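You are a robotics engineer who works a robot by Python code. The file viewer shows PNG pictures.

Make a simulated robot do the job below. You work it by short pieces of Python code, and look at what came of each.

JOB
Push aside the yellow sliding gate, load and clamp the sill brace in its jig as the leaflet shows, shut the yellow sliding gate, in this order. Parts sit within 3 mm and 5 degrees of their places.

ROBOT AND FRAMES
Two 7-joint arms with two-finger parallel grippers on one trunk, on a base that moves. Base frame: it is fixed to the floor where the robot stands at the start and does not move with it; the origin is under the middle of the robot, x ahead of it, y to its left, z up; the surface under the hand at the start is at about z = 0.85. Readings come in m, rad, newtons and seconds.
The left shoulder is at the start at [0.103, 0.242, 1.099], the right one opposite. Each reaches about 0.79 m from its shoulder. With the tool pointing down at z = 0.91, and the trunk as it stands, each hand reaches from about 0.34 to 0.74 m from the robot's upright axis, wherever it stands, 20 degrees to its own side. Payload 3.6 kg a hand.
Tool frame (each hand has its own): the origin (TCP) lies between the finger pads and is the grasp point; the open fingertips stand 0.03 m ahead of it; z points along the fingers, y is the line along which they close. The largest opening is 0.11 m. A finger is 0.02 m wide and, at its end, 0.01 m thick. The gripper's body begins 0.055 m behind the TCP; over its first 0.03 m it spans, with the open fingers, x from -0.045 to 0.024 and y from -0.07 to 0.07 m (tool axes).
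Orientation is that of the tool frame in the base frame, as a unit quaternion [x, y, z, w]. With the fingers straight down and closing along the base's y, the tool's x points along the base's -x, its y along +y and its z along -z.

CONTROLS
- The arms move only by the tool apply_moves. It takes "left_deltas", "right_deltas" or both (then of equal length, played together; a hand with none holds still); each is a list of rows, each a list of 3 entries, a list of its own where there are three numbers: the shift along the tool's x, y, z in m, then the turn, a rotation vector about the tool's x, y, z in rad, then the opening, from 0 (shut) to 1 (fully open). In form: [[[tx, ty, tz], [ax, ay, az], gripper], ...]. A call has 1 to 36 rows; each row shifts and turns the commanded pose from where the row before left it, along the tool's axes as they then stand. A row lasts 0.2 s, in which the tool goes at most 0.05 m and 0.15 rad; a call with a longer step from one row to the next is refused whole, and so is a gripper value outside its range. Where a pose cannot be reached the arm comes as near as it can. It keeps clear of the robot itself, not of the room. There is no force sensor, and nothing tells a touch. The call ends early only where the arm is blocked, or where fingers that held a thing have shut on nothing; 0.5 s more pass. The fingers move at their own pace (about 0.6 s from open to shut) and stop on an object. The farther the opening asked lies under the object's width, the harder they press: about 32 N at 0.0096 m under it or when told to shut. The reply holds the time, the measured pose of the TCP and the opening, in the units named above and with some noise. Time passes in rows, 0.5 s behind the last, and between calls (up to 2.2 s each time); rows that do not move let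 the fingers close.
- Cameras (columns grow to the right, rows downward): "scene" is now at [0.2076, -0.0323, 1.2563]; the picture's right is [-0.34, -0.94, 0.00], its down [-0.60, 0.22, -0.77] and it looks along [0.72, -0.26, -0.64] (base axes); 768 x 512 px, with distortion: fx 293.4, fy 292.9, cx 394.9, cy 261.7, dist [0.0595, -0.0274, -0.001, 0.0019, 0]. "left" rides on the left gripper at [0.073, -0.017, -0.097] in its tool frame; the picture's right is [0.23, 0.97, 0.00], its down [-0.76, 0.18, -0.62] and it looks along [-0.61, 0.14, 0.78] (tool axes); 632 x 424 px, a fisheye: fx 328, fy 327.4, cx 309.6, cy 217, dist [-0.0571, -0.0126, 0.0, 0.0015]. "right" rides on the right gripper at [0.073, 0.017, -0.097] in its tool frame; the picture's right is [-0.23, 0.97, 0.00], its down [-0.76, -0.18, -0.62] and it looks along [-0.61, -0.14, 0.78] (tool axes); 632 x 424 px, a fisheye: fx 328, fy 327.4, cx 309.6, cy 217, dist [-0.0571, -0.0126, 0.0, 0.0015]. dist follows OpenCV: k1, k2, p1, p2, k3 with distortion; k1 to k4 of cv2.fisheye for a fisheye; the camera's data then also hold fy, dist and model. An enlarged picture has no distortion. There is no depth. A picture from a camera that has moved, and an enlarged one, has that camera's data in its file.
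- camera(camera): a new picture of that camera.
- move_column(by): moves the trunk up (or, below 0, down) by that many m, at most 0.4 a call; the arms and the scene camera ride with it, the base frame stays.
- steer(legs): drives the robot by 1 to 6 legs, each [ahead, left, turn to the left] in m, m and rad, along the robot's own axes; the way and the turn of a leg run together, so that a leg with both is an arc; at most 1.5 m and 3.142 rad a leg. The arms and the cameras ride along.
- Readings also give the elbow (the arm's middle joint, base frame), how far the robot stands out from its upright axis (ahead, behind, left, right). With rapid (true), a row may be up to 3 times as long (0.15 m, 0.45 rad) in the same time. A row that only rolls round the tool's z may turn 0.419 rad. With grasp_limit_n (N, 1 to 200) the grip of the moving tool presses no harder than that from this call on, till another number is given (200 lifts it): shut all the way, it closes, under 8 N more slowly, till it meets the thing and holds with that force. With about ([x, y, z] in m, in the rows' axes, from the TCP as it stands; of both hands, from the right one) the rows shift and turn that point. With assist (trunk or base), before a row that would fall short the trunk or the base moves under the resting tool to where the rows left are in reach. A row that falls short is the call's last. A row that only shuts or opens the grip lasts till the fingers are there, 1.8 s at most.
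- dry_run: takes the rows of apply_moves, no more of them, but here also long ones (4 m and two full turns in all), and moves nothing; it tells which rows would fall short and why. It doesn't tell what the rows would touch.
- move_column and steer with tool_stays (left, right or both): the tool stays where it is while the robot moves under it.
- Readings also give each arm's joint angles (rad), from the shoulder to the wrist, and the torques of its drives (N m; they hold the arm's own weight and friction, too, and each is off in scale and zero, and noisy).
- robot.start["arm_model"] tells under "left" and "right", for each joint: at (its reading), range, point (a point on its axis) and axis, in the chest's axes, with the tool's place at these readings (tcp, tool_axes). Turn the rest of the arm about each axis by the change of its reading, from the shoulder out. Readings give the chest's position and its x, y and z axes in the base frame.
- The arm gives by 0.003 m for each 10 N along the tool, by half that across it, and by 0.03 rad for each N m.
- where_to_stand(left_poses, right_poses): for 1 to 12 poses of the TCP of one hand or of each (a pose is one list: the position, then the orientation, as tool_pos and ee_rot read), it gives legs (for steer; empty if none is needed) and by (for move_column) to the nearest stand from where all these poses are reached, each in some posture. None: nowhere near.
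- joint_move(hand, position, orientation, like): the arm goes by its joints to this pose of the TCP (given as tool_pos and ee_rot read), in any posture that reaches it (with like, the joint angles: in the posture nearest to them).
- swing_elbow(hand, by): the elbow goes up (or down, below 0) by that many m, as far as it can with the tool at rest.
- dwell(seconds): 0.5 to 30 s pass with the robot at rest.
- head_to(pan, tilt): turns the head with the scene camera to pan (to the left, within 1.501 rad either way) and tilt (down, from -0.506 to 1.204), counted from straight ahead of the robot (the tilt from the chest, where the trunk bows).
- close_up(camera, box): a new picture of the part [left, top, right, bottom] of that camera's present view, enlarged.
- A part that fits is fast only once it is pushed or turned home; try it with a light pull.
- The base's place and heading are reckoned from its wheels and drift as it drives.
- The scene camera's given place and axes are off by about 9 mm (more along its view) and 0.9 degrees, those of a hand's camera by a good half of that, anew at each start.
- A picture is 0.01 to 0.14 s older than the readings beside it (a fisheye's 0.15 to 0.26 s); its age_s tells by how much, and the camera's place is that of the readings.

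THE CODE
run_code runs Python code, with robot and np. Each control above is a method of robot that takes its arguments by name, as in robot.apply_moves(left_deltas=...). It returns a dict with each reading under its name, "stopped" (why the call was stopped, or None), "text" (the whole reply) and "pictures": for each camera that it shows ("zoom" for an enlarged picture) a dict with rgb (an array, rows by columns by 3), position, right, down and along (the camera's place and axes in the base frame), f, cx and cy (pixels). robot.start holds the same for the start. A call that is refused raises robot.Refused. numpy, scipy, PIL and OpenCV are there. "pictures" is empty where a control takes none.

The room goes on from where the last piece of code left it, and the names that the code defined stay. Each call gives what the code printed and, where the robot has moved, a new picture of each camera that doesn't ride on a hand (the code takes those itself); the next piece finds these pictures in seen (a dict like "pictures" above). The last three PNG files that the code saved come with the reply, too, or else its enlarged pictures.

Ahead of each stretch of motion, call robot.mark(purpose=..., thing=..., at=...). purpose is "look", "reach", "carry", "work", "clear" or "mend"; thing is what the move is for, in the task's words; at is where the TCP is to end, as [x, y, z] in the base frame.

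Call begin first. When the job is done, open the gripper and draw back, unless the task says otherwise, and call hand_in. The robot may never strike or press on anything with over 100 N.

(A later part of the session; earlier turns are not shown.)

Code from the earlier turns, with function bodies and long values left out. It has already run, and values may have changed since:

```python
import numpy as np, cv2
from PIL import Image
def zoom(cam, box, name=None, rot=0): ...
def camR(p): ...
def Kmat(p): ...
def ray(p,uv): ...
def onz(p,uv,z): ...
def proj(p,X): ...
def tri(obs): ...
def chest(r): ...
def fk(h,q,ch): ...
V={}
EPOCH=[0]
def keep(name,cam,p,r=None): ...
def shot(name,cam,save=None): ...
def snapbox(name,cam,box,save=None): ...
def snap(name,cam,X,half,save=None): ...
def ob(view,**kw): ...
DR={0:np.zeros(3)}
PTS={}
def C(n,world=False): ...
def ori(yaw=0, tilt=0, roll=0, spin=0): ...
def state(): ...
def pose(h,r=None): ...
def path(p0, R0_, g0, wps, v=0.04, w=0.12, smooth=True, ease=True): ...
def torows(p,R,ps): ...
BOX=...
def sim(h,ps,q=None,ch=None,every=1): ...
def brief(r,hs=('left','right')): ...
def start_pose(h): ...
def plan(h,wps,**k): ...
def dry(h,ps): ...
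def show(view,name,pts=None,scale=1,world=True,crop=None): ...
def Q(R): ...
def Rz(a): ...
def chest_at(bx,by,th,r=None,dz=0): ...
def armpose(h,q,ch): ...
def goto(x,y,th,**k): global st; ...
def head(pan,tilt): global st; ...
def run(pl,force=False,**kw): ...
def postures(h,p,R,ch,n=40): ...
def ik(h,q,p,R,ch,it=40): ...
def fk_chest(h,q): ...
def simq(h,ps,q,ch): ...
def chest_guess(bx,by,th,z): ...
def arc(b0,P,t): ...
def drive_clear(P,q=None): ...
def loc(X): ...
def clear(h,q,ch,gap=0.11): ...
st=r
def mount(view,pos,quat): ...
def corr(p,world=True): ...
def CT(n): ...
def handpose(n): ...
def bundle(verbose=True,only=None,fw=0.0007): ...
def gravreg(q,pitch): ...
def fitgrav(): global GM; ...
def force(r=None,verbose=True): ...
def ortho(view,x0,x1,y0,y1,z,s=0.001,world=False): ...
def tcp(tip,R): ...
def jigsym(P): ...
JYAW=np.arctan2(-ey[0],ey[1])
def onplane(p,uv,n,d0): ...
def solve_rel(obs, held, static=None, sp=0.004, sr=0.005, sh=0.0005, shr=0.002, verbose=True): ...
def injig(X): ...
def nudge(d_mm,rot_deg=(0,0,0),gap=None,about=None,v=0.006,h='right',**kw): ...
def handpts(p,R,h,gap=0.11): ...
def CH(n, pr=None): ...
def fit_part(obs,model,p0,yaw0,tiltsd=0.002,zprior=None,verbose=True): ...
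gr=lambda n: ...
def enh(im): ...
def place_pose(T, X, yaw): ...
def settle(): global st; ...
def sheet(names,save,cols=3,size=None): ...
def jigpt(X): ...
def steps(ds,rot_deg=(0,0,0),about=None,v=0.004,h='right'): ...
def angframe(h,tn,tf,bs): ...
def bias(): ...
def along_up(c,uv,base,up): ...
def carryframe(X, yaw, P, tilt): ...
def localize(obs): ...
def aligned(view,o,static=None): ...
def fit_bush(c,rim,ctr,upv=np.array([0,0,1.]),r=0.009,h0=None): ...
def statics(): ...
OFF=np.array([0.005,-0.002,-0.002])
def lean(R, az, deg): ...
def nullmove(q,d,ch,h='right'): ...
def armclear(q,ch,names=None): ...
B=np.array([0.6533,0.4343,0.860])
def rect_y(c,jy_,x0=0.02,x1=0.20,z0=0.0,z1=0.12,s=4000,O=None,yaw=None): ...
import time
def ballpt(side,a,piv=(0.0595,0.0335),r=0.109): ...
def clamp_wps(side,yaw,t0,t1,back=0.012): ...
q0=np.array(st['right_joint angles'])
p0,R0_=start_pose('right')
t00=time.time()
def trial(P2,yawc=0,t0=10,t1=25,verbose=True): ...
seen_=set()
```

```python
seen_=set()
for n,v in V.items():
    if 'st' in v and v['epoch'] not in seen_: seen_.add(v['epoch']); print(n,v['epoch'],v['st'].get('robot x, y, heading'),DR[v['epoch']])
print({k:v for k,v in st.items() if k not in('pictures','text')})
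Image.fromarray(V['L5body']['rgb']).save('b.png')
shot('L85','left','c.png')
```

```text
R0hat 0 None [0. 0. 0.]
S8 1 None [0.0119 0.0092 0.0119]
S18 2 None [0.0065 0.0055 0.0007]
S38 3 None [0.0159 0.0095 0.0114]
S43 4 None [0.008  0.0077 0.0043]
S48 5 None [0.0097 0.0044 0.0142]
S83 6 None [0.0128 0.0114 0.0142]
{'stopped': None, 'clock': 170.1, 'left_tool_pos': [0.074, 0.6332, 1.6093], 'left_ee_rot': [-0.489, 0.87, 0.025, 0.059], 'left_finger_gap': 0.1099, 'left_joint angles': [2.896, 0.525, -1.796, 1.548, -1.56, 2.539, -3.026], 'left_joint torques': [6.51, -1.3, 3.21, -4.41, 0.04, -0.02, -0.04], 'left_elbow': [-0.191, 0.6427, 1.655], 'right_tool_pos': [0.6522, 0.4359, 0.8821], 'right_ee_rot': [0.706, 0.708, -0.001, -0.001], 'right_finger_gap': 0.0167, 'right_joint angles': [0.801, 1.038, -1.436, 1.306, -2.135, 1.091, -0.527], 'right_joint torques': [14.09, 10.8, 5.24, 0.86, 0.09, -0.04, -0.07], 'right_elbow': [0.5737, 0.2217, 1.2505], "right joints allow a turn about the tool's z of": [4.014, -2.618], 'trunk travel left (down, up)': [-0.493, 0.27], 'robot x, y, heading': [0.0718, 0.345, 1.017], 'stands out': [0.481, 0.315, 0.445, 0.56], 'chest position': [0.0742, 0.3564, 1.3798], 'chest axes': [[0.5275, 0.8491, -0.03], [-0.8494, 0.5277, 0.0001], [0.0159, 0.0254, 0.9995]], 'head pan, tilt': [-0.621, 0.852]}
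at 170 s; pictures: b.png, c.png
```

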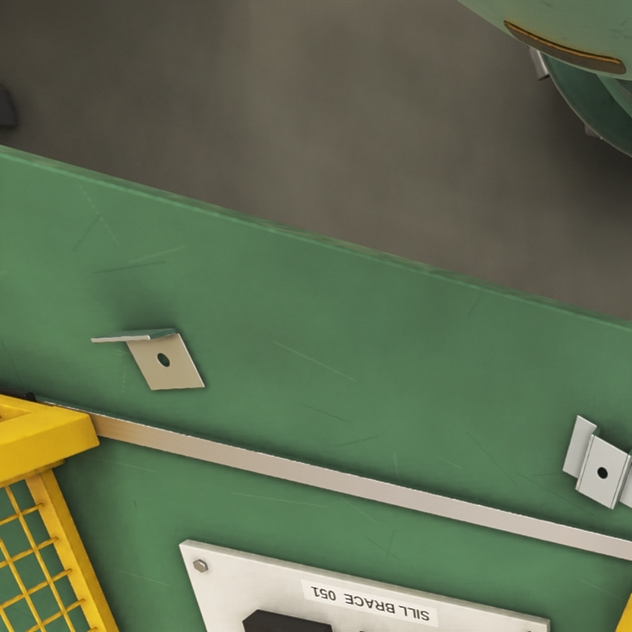

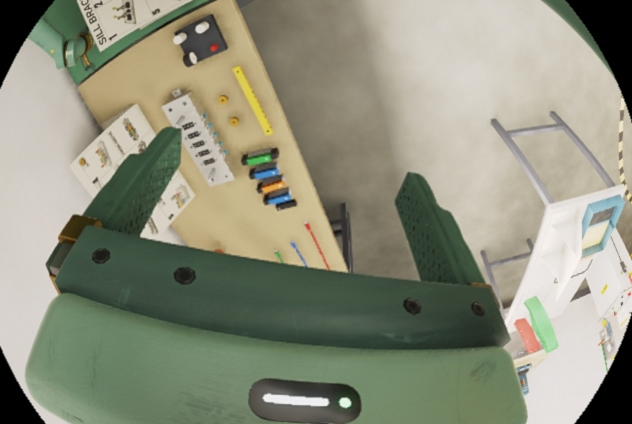

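```python
P2=(0.125,0.07,27); trial(P2,-180,14,18)
pick_pose=pose('right')
pc,Rc=carryframe([0.66,-0.17,1.38],-90,P2,0); Rc=lean(Rc,np.degrees(st['robot x, y, heading'][2])-35,22)
p0,R0_=start_pose('right')
ps=plan('right',[(p0+[0,0,0.22],R0_,0.0),(pc,Rc,0.0)])
robot.mark(purpose='carry',thing='third bushing to the right pin',at=[float(x) for x in jigpt([0,-0.0958,0.04])])
run({'right':ps}); print(drive_clear(P2))
snapbox('R86z','right',[230,90,370,230],'a.png')
```

```text
(0.125, 0.07, 27) [0.65 0.42 1.38] 
 lift clear (0.037, 'leafLow', 'hand') jm [1.16 1.09 1.13 0.49 0.19 0.33 1.37] e 0.000 q2max 1.47 end [ 1.81  1.42 -1.18  1.99 -2.67  2.53 -1.63] 
 drive (0.061, 'postFL', 'upper')
 pin clear (0.005, 'armR', 'hand') jm [1.22 0.75 0.41 0.42 0.25 0.41 1.42] e 0.000 q2max 1.81 end [ 1.25  1.51 -2.15  1.5  -1.71  0.75 -1.33] {'upper': (0.062, 'gate'), 'fore': (0.058, 'gate'), 'wrist': (0.038, 'armR')}
 to ball clear (0.009, 'armR', 'hand') jm [1.44 0.78 0.44 0.76 0.88 1.57 1.57] e 0.000 q2max 1.79 end [ 1.26  1.24 -1.97  1.1  -1.59  0.75  0.13]
 arc clear (0.021, 'armR', 'hand') jm [1.48 0.73 0.53 0.53 0.55 1.9  2.39] e 0.000 q2max 1.83 end [ 1.45  1.83 -2.03  1.98 -2.32  0.9   0.61] {'upper': (0.075, 'gate'), 'fore': (0.055, 'gate'), 'wrist': (0.133, 'armR')}
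 to ball clear (0.027, 'back', 'hand') jm [1.48 0.69 0.6  0.48 0.57 1.69 2.45] e 0.000 q2max 1.88 end [ 1.25  1.12 -1.87  1.27 -1.97  0.88  0.53]
 arc clear (0.02, 'armL', 'hand') jm [1.55 0.99 0.62 0.39 0.29 1.74 2.01] e 0.000 q2max 1.58 end [ 1.37  1.58 -1.95  2.13 -2.57  1.11  1.  ] {'upper': (0.065, 'gate'), 'fore': (0.073, 'gate'), 'wrist': (0.134, 'armL')}
t 173.5 stopped None base [0.0718, 0.345, 1.015] chest [0.0744, 0.3565, 1.3798]
right [0.654, 0.4182, 1.3799] [0.481, 0.856, 0.15, 0.117] gap 0.0167 
  q [1.756, 1.417, -1.127, 1.991, -2.695, 2.546, -1.641] 
  tq [10.17, -2.7, 6.2, -0.51, -0.26, -0.39, -0.03] elbow [0.5868, 0.1434, 1.4051]
  err mm [ 0.3  0.6 -0.1] deg [-0.24 -0.03  0.02]
["right joints allow a turn about the tool's z of: [4.712, -1.396]"]
(0.06, 'postFL', 'upper')
at 174 s; pictures: scene, a.png
```

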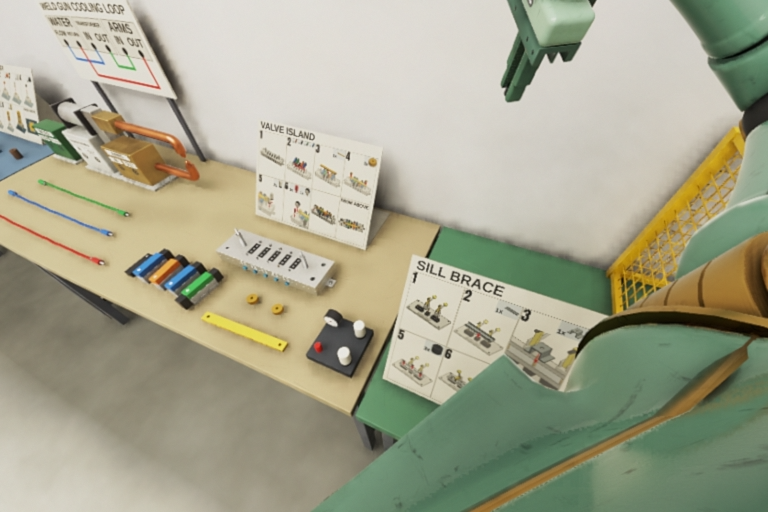

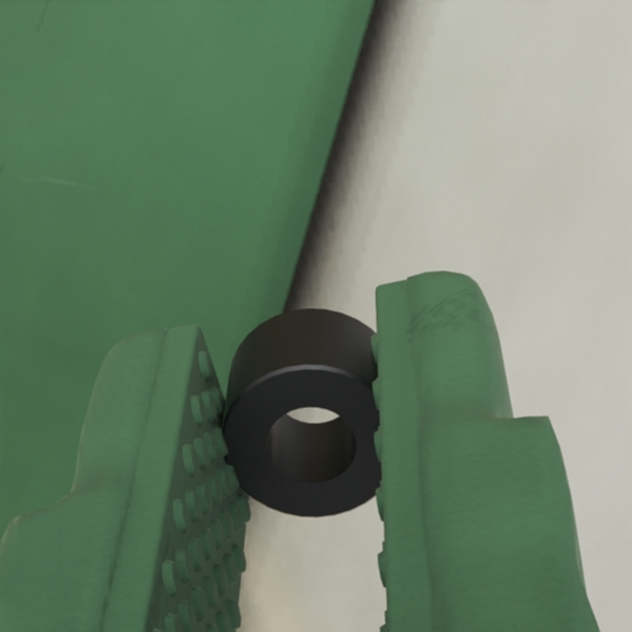

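```python
goto(*P2)
shot('S87','scene'); shot('R87','right'); shot('L87','left')
snap('S87jig','scene',jigpt([0.03,0,0.0]),0.17)
K_=['bFL','bBL','bBR','bFR','ballL','ballR','cFL','cFR','cBL','cBR','pinR']
show('S87jig','a.png',[PTS[k] for k in K_],scale=2); show('R87','b.png',[PTS[k] for k in K_],scale=2)
```

```text
t 176.5 stopped None base [0.1183, 0.0747, 0.497] chest [0.1292, 0.0839, 1.38]
left [0.2674, 0.3248, 1.6094] [-0.25, 0.966, 0.007, 0.064] gap 0.1099 
  q [2.896, 0.525, -1.796, 1.548, -1.56, 2.539, -3.026] 
  tq [6.23, -1.14, 3.44, -4.38, 0.11, -0.04, -0.02] elbow [0.0429, 0.4625, 1.6512]
right [0.6636, -0.1471, 1.379] [0.684, 0.704, 0.116, 0.152] gap 0.0167 
  q [1.754, 1.417, -1.127, 1.991, -2.693, 2.545, -1.639] 
  tq [11.8, -2.89, 6.03, -1.38, -0.37, -0.26, -0.09] elbow [0.4692, -0.3559, 1.4042]
[]
at 177 s; pictures: scene, a.png, b.png
```

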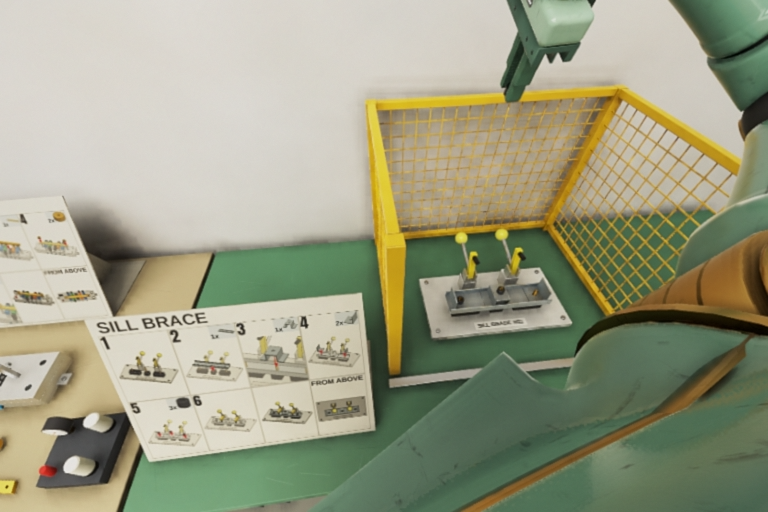

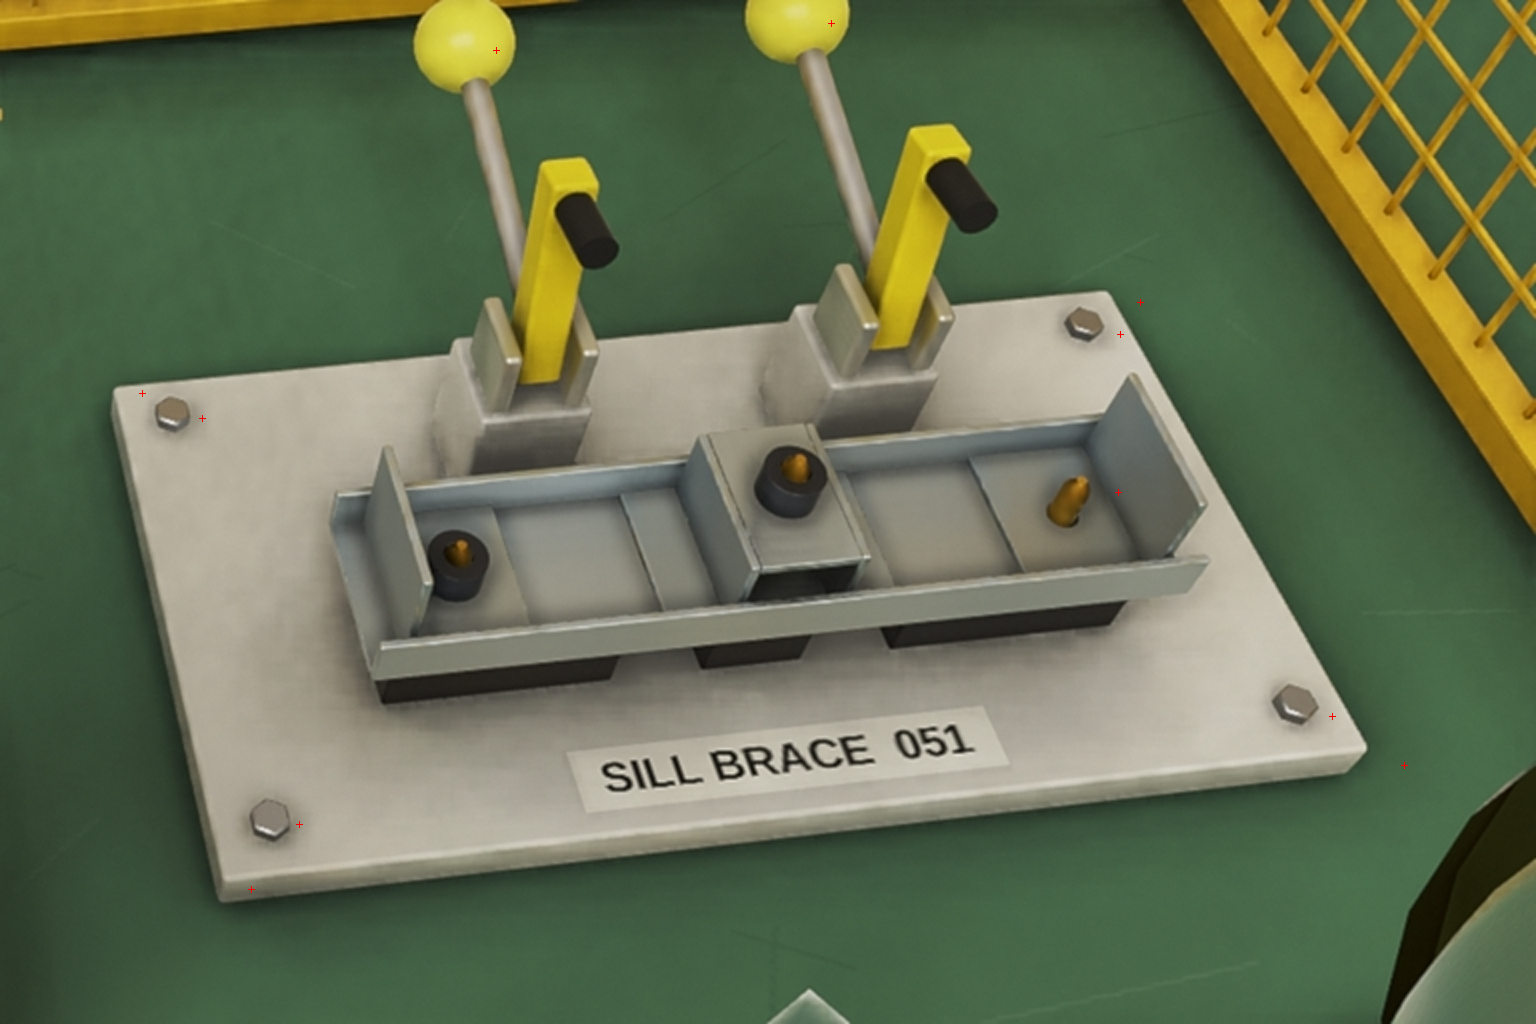

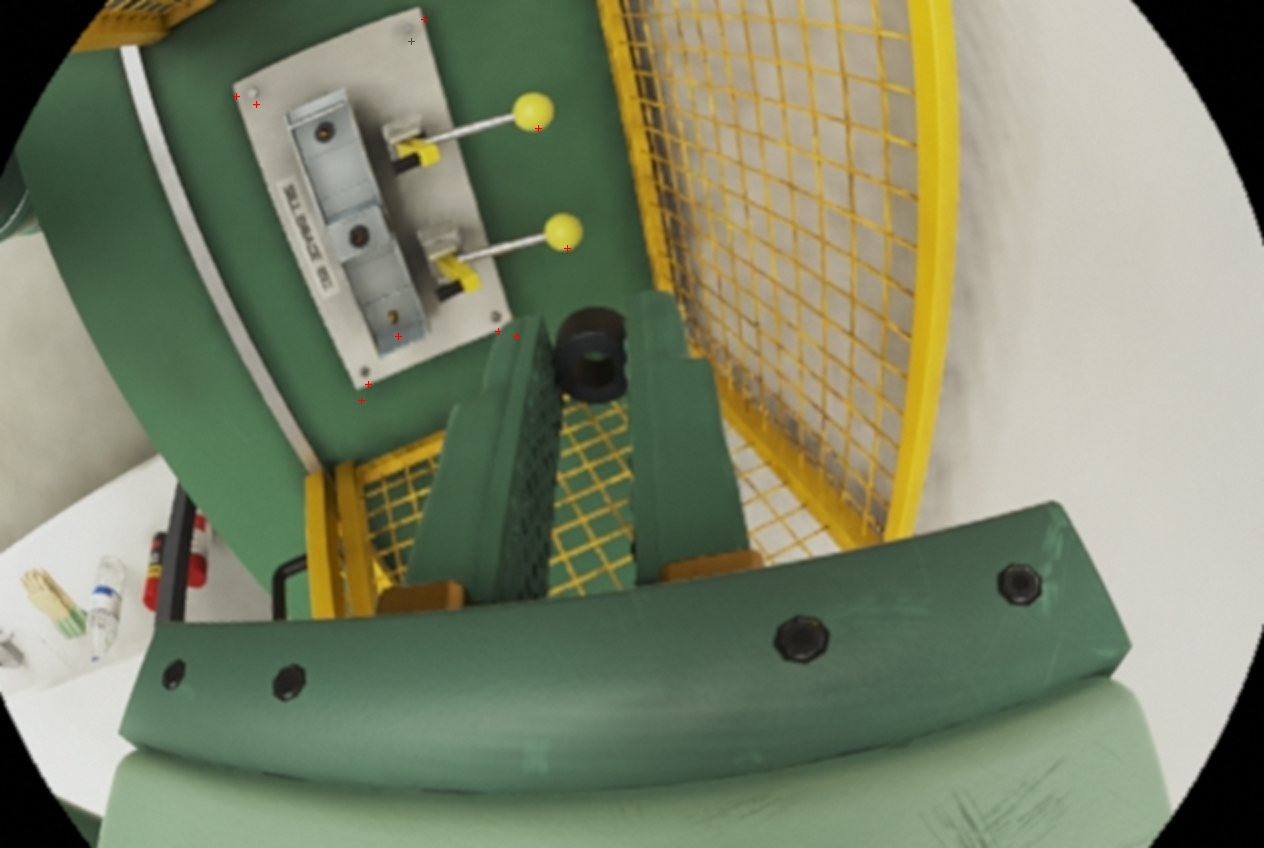

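```python
h2=lambda u,v:((u+0.5)/2-0.5,(v+0.5)/2-0.5)
localize({'S87jig':{'bFL':h2(269.5,817),'bBL':h2(172,411),'bBR':h2(1085,322),'bFR':h2(1296,702),'ballL':h2(465,44)}})
snap('R87jig','right',jigpt([0.06,0,0.03]),0.17); show('R87jig','a.png',[PTS[k] for k in K_],scale=2)
snapbox('S87leaf','scene',[255,382,375,436],'b.png'); snapbox('S87leaf2','scene',[140,395,260,460],'c.png')
```

```text
drift [0.0098 0.0075 0.0066] res mm [0.3 0.4 0.5 0.3 0.6]
at 177 s; pictures: a.png, b.png, c.png
```

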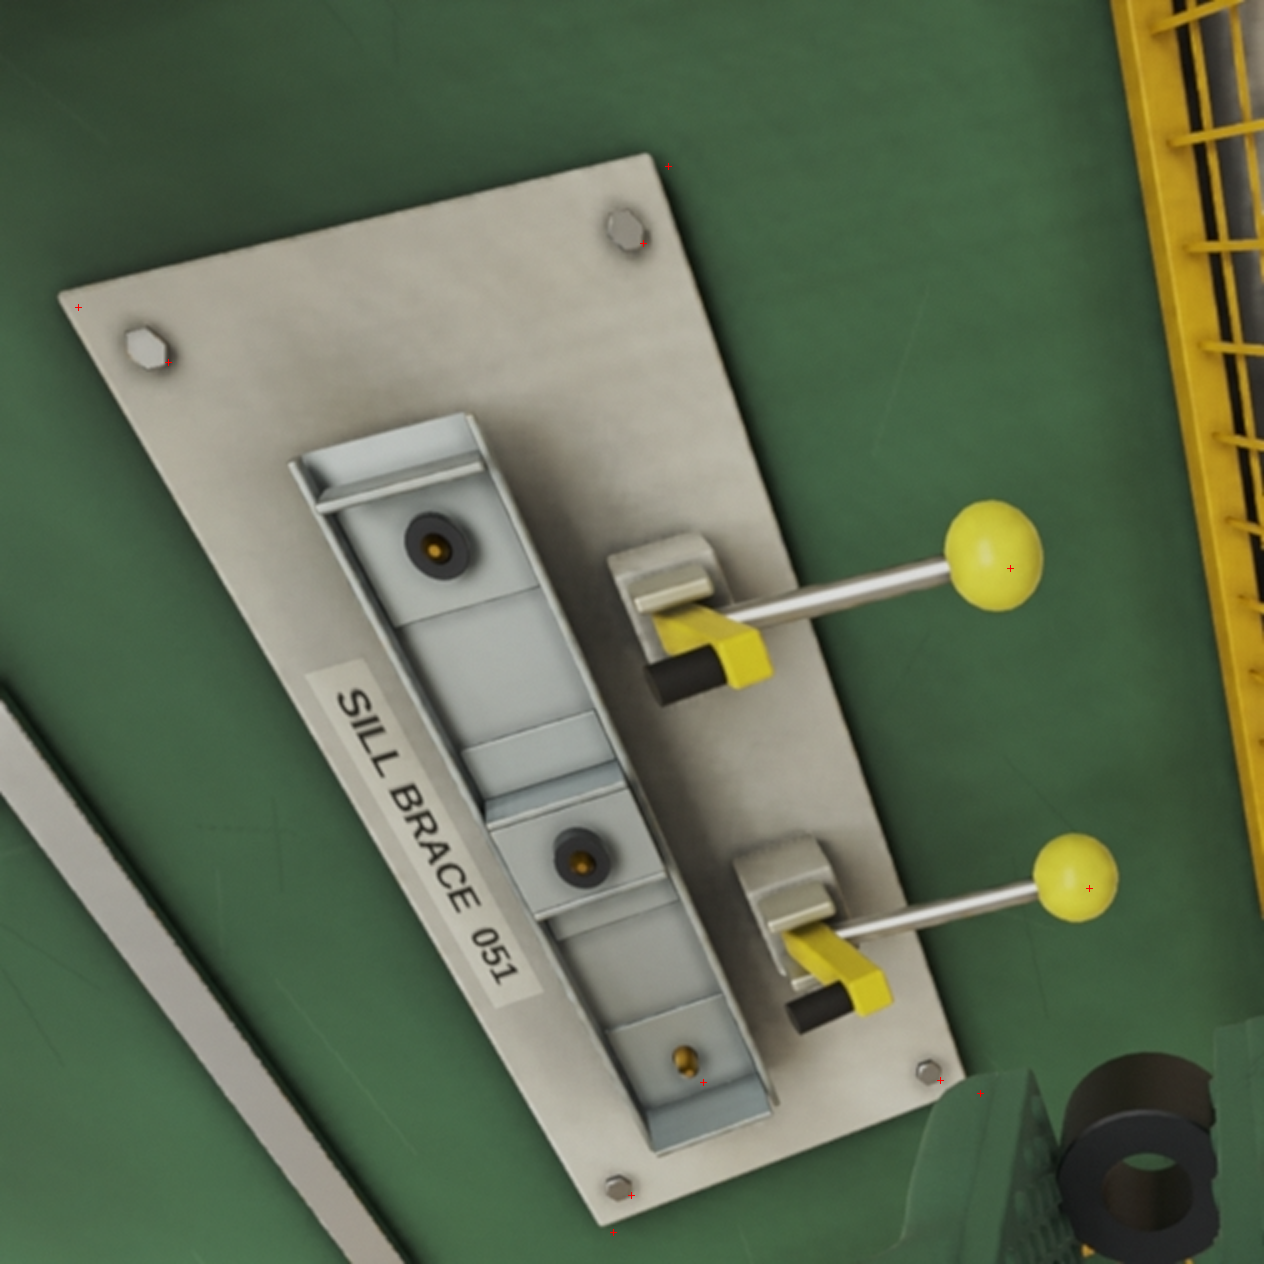

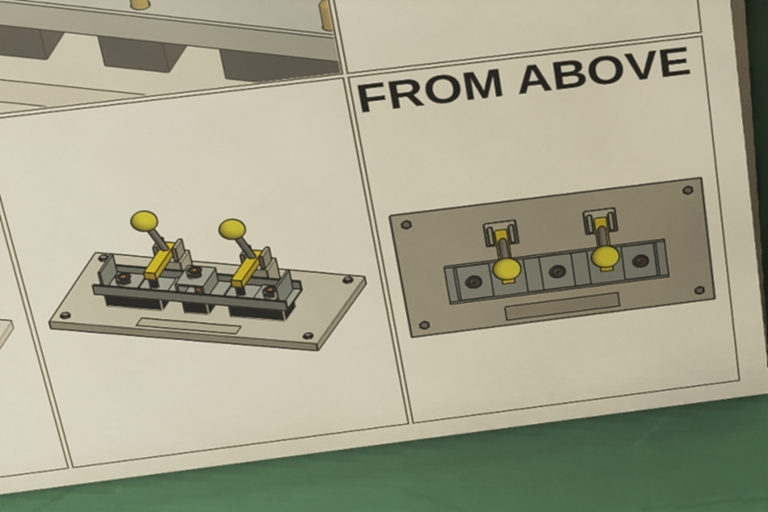

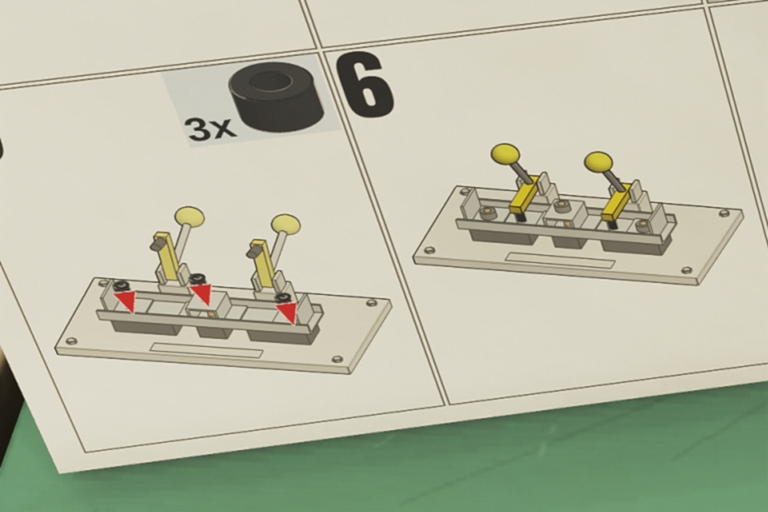

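```python
upb=pick_pose[1].T@[0,0,1.]
Bt=fit_bush(CT('R86z'),[(314,365.5),(312,516),(224.5,441)],(312.5,444.5),upb); print('Bt',Bt, 'from pick',pick_pose[1].T@(B-pick_pose[0]))
jy=np.degrees(JYAW-DR[EPOCH[0]][2]); print(jy,OFF)
TB=(Bt-0.012*upb, pick_pose[1].T@Rz(np.radians(-90)))
Rp=ori(-90+jy,-1.5)
X=jigpt([0,-0.0958,0.042]); ph=X-Rp@TB[0]-OFF; print(ph)
ps=plan('right',[(ph+[-0.005,0.012,0.11],Rp,0.0),(ph,Rp,0.0)])
q=sim('right',ps,every=2); dry('right',ps)
print([ (k,injig(v)) for k,v in statics().items()])
```

```text
Bt [-0.0037 -0.0007  0.0252] from pick [-0.0016  0.0012  0.0221]
-0.0033328821581477368 [ 0.005 -0.002 -0.002]
[ 0.6034 -0.3272  0.9715]
0 [ 0.66  -0.156  1.363] [ 1.69  1.47 -1.11  2.02 -2.62  2.47 -1.58] 0.0 el [ 0.46 -0.36  1.4 ] (0.11, 'gate', 'upper')
2 [ 0.646 -0.193  1.297] [ 1.53  1.66 -1.16  2.08 -2.37  2.13 -1.43] 0.0 el [ 0.41 -0.39  1.39] (0.085, 'gate', 'upper')
4 [ 0.631 -0.23   1.232] [ 1.47  1.8  -1.33  2.09 -2.22  1.85 -1.38] 0.0 el [ 0.37 -0.41  1.39] (0.086, 'gate', 'upper')
6 [ 0.617 -0.267  1.167] [ 1.43  1.87 -1.52  2.03 -2.12  1.62 -1.4 ] 0.0 el [ 0.35 -0.42  1.39] (0.091, 'gate', 'upper')
8 [ 0.603 -0.303  1.101] [ 1.4   1.88 -1.72  1.91 -2.03  1.41 -1.44] 0.0 el [ 0.35 -0.42  1.39] (0.073, 'gate', 'fore')
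10 [ 0.601 -0.321  1.028] [ 1.38  1.78 -1.94  1.75 -1.92  1.15 -1.42] 0.0 el [ 0.37 -0.41  1.38] (0.039, 'armR', 'hand')
12 [ 0.603 -0.327  0.972] [ 1.35  1.65 -2.11  1.61 -1.79  0.9  -1.37] 0.0 el [ 0.41 -0.4   1.37] (0.03, 'armR', 'hand')
every row is in reach
[('pinLc', array([-0. , 95.8, 24.8])), ('pinRc', array([  0. , -95.8,  24.8])), ('pinMc', array([ 0. ,  0. , 51.6])), ('pinMb', array([-4., -0.,  3.])), ('pinLb', array([-4. , 95.8,  3. ])), ('pinRb', array([ -4. , -95.8,   3. ])), ('kcFL', array([-27.3, 125.8,  18.3])), ('kcFR', array([ -27.3, -125.2,   18.3])), ('kcBL', array([ 26.3, 125.8,  18.3])), ('kcBR', array([  26.3, -125.2,   18.3])), ('ktnr', array([-24.2, -18.3,  33.5])), ('ktnl', array([-24.2,  17.5,  33.5])), ('ktfr', array([ 23.6, -18.3,  33.5])), ('ktfl', array([23.6, 17.5, 33.5])), ('kaFL', array([-23.2, 114.8,  42.5])), ('kaFR', array([ -23.2, -114.8,   42.5])), ('kaBL', array([ 23.2, 114.8,  42.5])), ('kaBR', array([  23.2, -114.8,   42.5]))]
at 177 s; pictures: scene
```

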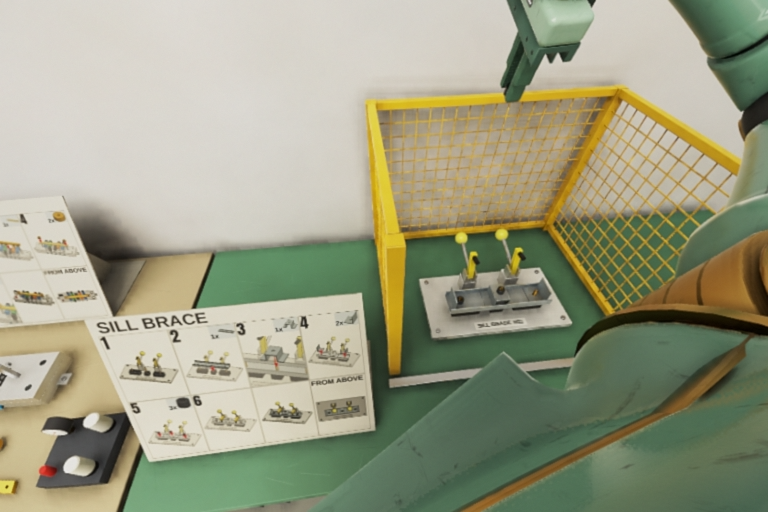

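```python
robot.mark(purpose='carry',thing='third bushing to the right pin',at=[float(x) for x in ph-[0,0,0.035]])
ph=ph+[0,-0.001,-0.002]
ps=plan('right',[(ph+[-0.005,0.012,0.11],Rp,0.0),(ph,Rp,0.0)])
run({'right':ps+[ps[-1]]}); force(); print(armclear(st['right_joint angles'],chest(st)))
snapbox('R88bu','right',[215,70,385,240],'a.png'); snap('S88z','scene',jigpt([0,-0.085,0.03]),0.055,'b.png'); snapbox('R88w','right',[250,0,632,382],'c.png'); V['R88w']['hp']=pose('right')
```

```text
t 179.6 stopped None base [0.1183, 0.0749, 0.497] chest [0.1287, 0.0829, 1.3789]
right [0.6042, -0.3286, 0.97] [0.706, 0.708, 0.008, -0.006] gap 0.0167 
  q [1.354, 1.649, -2.108, 1.604, -1.785, 0.902, -1.384] 
  tq [6.24, 5.83, 5.49, -0.1, -0.09, 0.04, -0.07] elbow [0.4083, -0.3947, 1.3645]
  err mm [ 0.8 -0.4  0.5] deg [-0.37 -0.16  0.16]
["right joints allow a turn about the tool's z of: [4.363, -1.571]"]
  dtq [ 0.22  0.49  0.45  0.16 -0.08  0.07 -0.01] F on hand [ 0.3  0.4 -2.6] rest [-0.11  0.07  0.05  0.29 -0.06  0.   -0.01]
{'upper': (0.062, 'gate'), 'fore': (0.051, 'gate'), 'wrist': (0.074, 'armR')}
at 180 s; pictures: scene, a.png, b.png, c.png
```

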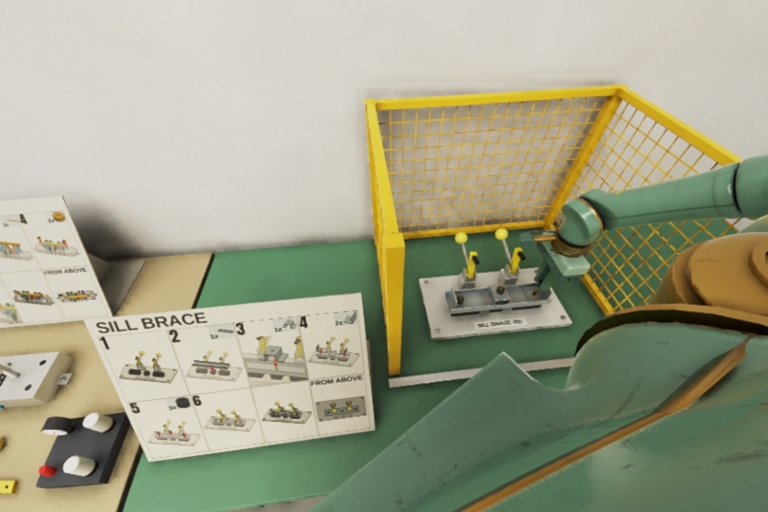

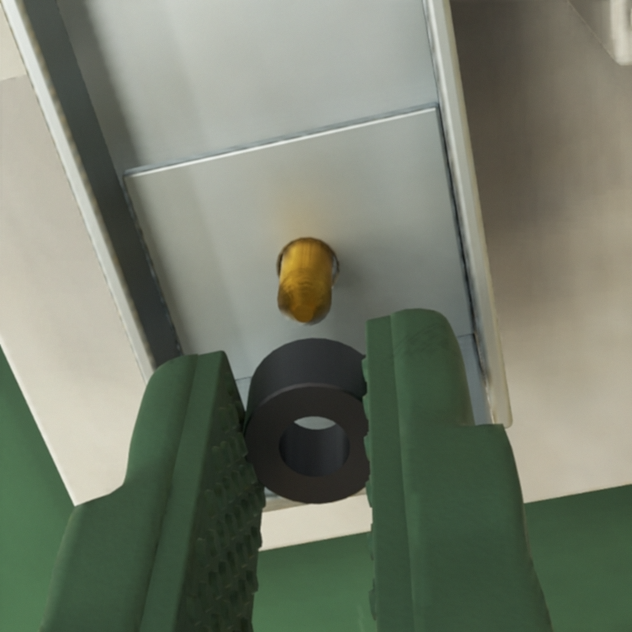

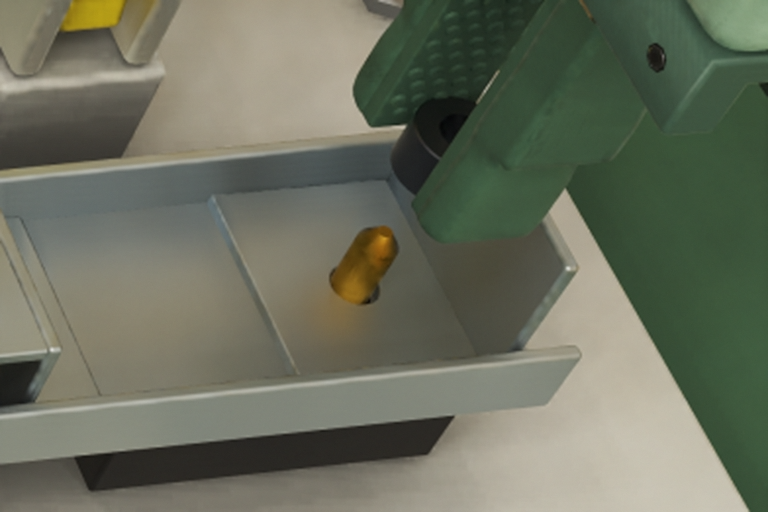

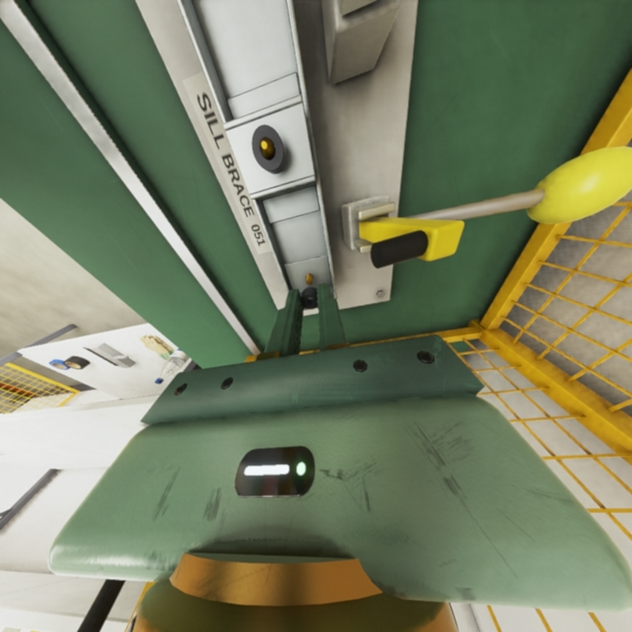

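```python
snap('R88m','right',jigpt([0,-0.01,0.035]),0.04,'a.png'); snap('S88y','scene',jigpt([0,-0.096,0.036]),0.03,'b.png'); snap('R88p','right',jigpt([0,-0.0958,0.03]),0.022,'c.png')
snap('R88cl','right',jigpt([0.10,-0.057,0.06]),0.085); V['R88cl']['hp']=pose('right'); shot('R88','right')
```

```text
at 180 s; pictures: a.png, b.png, c.png
```

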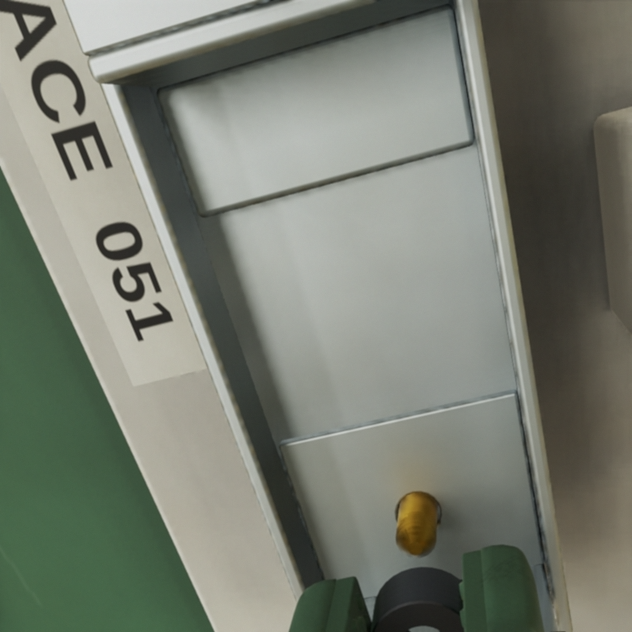

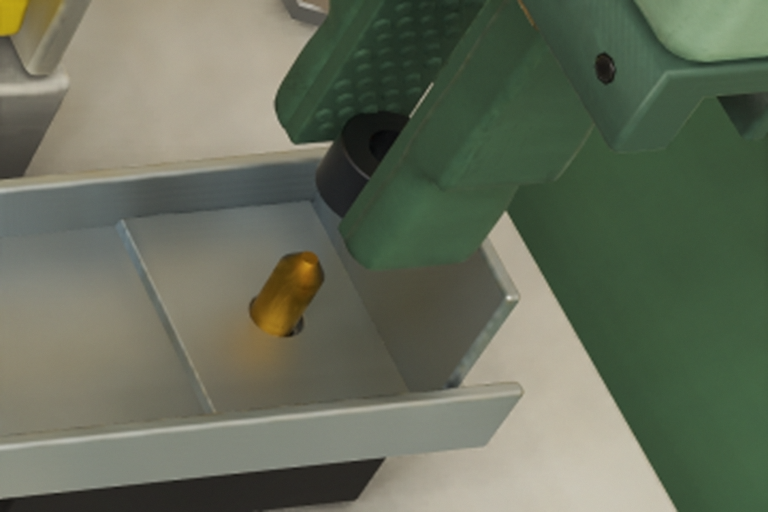

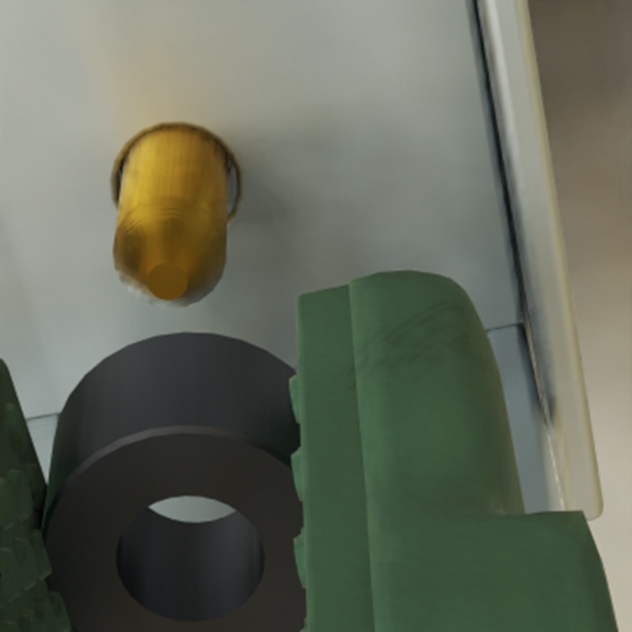

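```python
snapbox('R88n','right',[170,0,330,60]); 
obs={'R88p':{'pinRc':(167,281),'top':(191,557.5)},'R88w':{'pinMc':(266,146)},'S88y':{'pinRc':(309,257),'kaFR':(516,295),'kcFR':(521,388),'top':(397,152)}}
held={'top':Bt,'bot':Bt-0.012*upb}
p_,R_,hp=solve_rel(obs,held,statics(),sh=0.0015)
print({k:injig(v) for k,v in hp.items()}, 'tip',injig(p_+0.03*R_[:,2]))
circ=lambda c,r,n=24:[c+r*np.array([np.cos(a),np.sin(a),0]) for a in np.linspace(0,2*np.pi,n,endpoint=False)]
c=C('S88y'); T_=onz(c,(397,152),hp['top'][2])
show('S88y','a.png',circ(T_,0.009)+circ(T_,0.0045,12)+circ(T_-[0,0,0.012],0.009),scale=4,world=False,crop=(240,80,460,350))
```

```text
R88p.pinRc:0.2 R88p.top:0.0 R88w.pinMc:0.5 S88y.pinRc:0.3 S88y.kaFR:0.9 S88y.kcFR:0.2 S88y.top:0.0 
hand true-reading mm [ 5.2 -5.   0. ] deg [ 0.02 -0.07  0.12] in hand [-0.2 -0.1  0.3] [-0.  0. -0.] sd [0.35 0.47 0.6 ]
{'top': array([   1. , -100.8,   54.1]), 'bot': array([   1.1, -100.6,   42.1])} tip [  1.8 -96.8  49.8]
at 180 s; pictures: a.png
```

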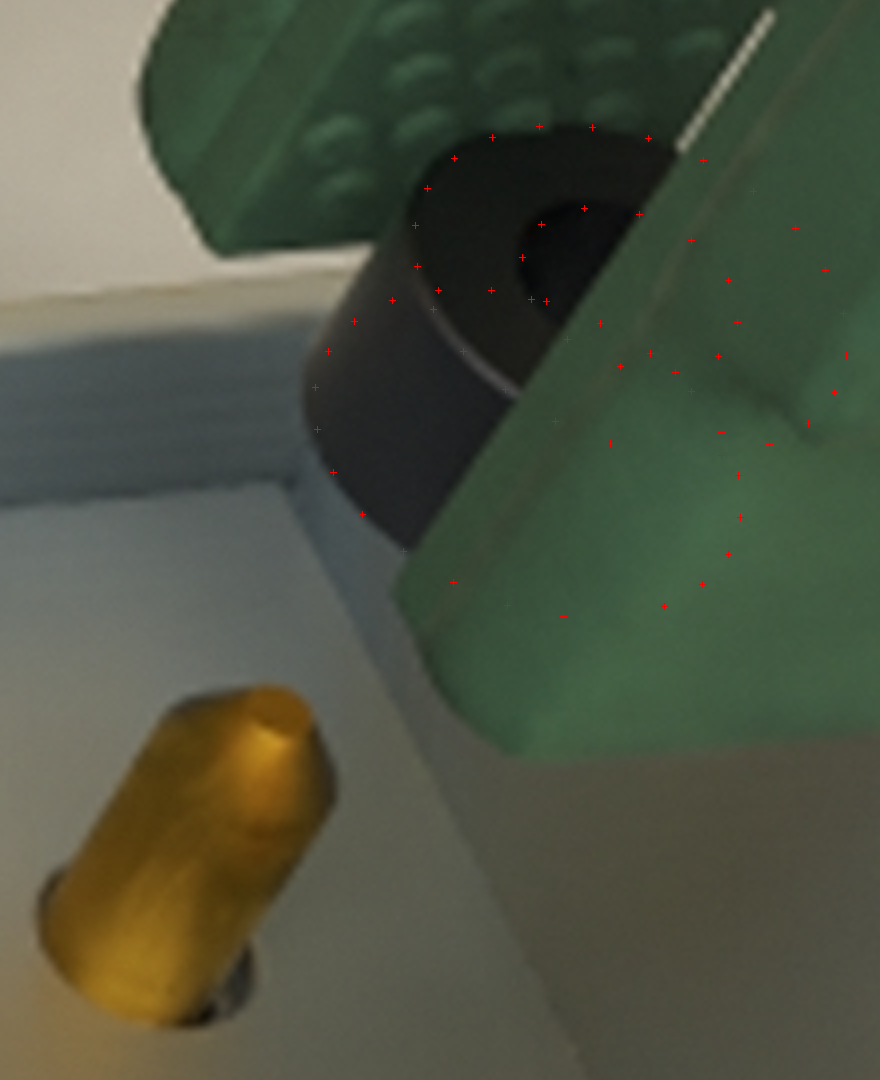

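```python
pb=pose('right')[0]
steps([[-1.1,4.6,-11],[0,0,-9],[0,0,0]],v=0.007)
print((pose('right')[0]-pb)*1000)
snapbox('R89bu','right',[230,80,370,220],'a.png'); snap('S89y','scene',jigpt([0,-0.096,0.036]),0.03,'b.png'); snap('S89w','scene',jigpt([0.03,-0.08,0.08]),0.07,'c.png')
```

```text
t 181.6 stopped None base [0.1183, 0.0749, 0.497] chest [0.1288, 0.0829, 1.3789]
right [0.6021, -0.3266, 0.9503] [0.706, 0.708, 0.008, -0.007] gap 0.0167 
  q [1.312, 1.592, -2.149, 1.567, -1.735, 0.808, -1.346] 
  tq [5.75, 6.48, 4.71, -0.86, -0.03, 0.04, -0.1] elbow [0.423, -0.3881, 1.3577]
  err mm [-0.2 -3.   0.8] deg [-0.28 -0.08  0.16]
["right joints allow a turn about the tool's z of: [4.363, -1.571]"]
  dtq [-0.84  0.36  0.2  -0.47 -0.02  0.07 -0.04] F on hand [ 0.2  0.7 -1.2] rest [-0.85 -0.08  0.18 -0.21  0.05 -0.   -0.04]
[ -2.1   2.  -19.7]
at 182 s; pictures: scene, a.png, b.png, c.png
```

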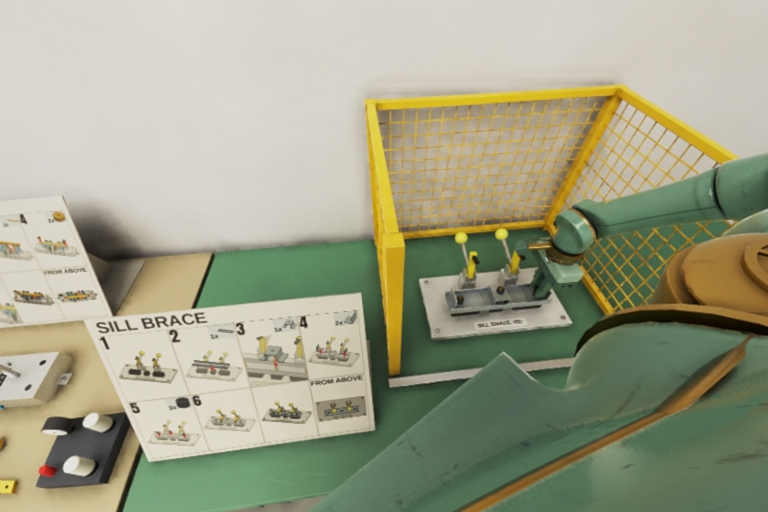

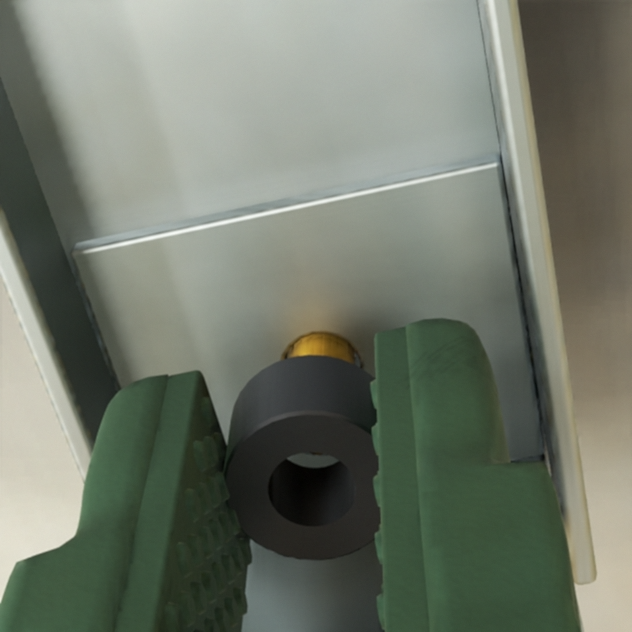

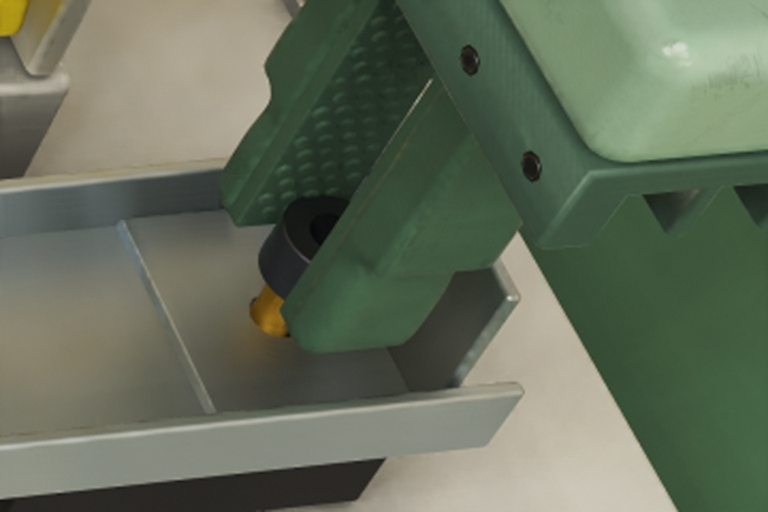

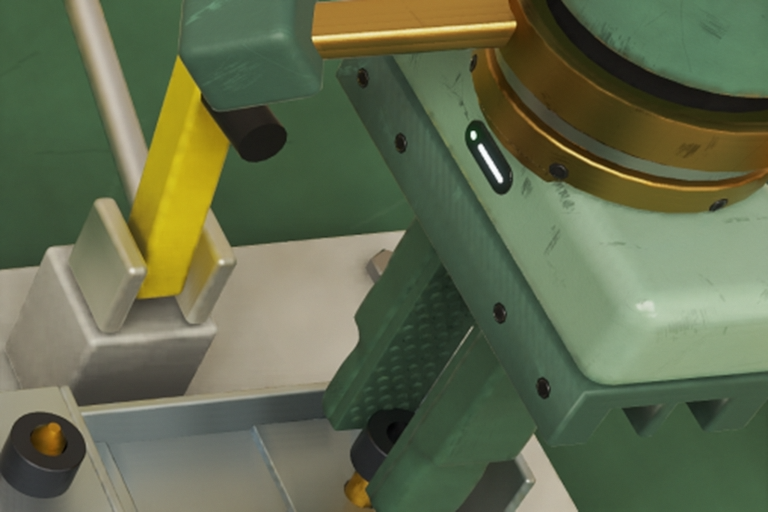

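```python
S_=statics(); c=CH('R88bu',(p_,R_)); zz=jigpt([0,0,0.006])[2]
S_['pinA']=onz(c,(123,175),zz); S_['pinB']=onz(c,(438,105),zz); S_['pinH']=onz(CH('R88p',(p_,R_)),(176,122),zz)
print([injig(S_[k]) for k in ('pinA','pinB','pinH')])
obs={'R89bu':{'pinA':(74,251),'pinB':(499,162),'pinH':(321,331),'top':(312,488.5)},'S89y':{'pinRc':(309,257),'kaFR':(516,295),'kcFR':(521,388),'top':(337.5,236)}}
p2,R2,hp=solve_rel(obs,held,S_,sh=0.0015)
print({k:injig(v) for k,v in hp.items()}, 'tip',injig(p2+0.03*R2[:,2]))
print(np.allclose(V['S88y']['along'],V['S89y']['along'],atol=1e-3),V['S88y']['cx'],V['S89y']['cx'])
```

```text
[array([-24. , -76.2,   6. ]), array([ 24.6, -76.6,   6. ]), array([  1. , -91.8,   6. ])]
R89bu.pinA:0.0 R89bu.pinB:0.2 R89bu.pinH:0.1 R89bu.top:0.1 S89y.pinRc:0.6 S89y.kaFR:0.7 S89y.kcFR:0.4 S89y.top:0.1 
hand true-reading mm [ 5.8 -2.5 -0.8] deg [ 0.08 -0.05  0.04] in hand [-1.  -0.4  1.7] [-0.  0. -0.] sd [0.31 0.43 0.57]
{'top': array([ -0.9, -97.1,  32.3]), 'bot': array([ -0.8, -96.8,  20.3])} tip [  0.2 -92.3  29.3]
True -1647.5 -1647.5
at 182 s; pictures: none, as the robot has not moved
```

```python
pb=pose('right')[0]
steps([[0.8,1.5,-1.5],[0,0,-11.5],[0,0,0]],v=0.004)
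print((pose('right')[0]-pb)*1000)
snapbox('R90bu','right',[230,80,370,220],'a.png'); snap('S90y','scene',jigpt([0,-0.096,0.036]),0.03,'b.png'); snap('S90w','scene',jigpt([0.03,-0.08,0.08]),0.07,'c.png')
```

```text
t 183.1 stopped None base [0.1183, 0.0749, 0.497] chest [0.1287, 0.0828, 1.3789]
right [0.6037, -0.3244, 0.9367] [0.706, 0.708, 0.008, -0.007] gap 0.0167 
  q [1.285, 1.548, -2.166, 1.529, -1.691, 0.756, -1.337] 
  tq [6.82, 4.58, 4.75, -0.41, 0.13, -0.21, -0.07] elbow [0.431, -0.3834, 1.3537]
  err mm [ 0.6 -2.3  0.2] deg [-0.28 -0.08  0.16]
["right joints allow a turn about the tool's z of: [4.363, -1.571]"]
  dtq [-0.3  -2.03  0.55  0.11  0.14 -0.18 -0.01] F on hand [-0.9 -1.5  2.1] rest [-0.59 -1.03  0.24 -0.36  0.02  0.05 -0.01]
[  1.6   2.2 -13.6]
at 183 s; pictures: scene, a.png, b.png, c.png
```

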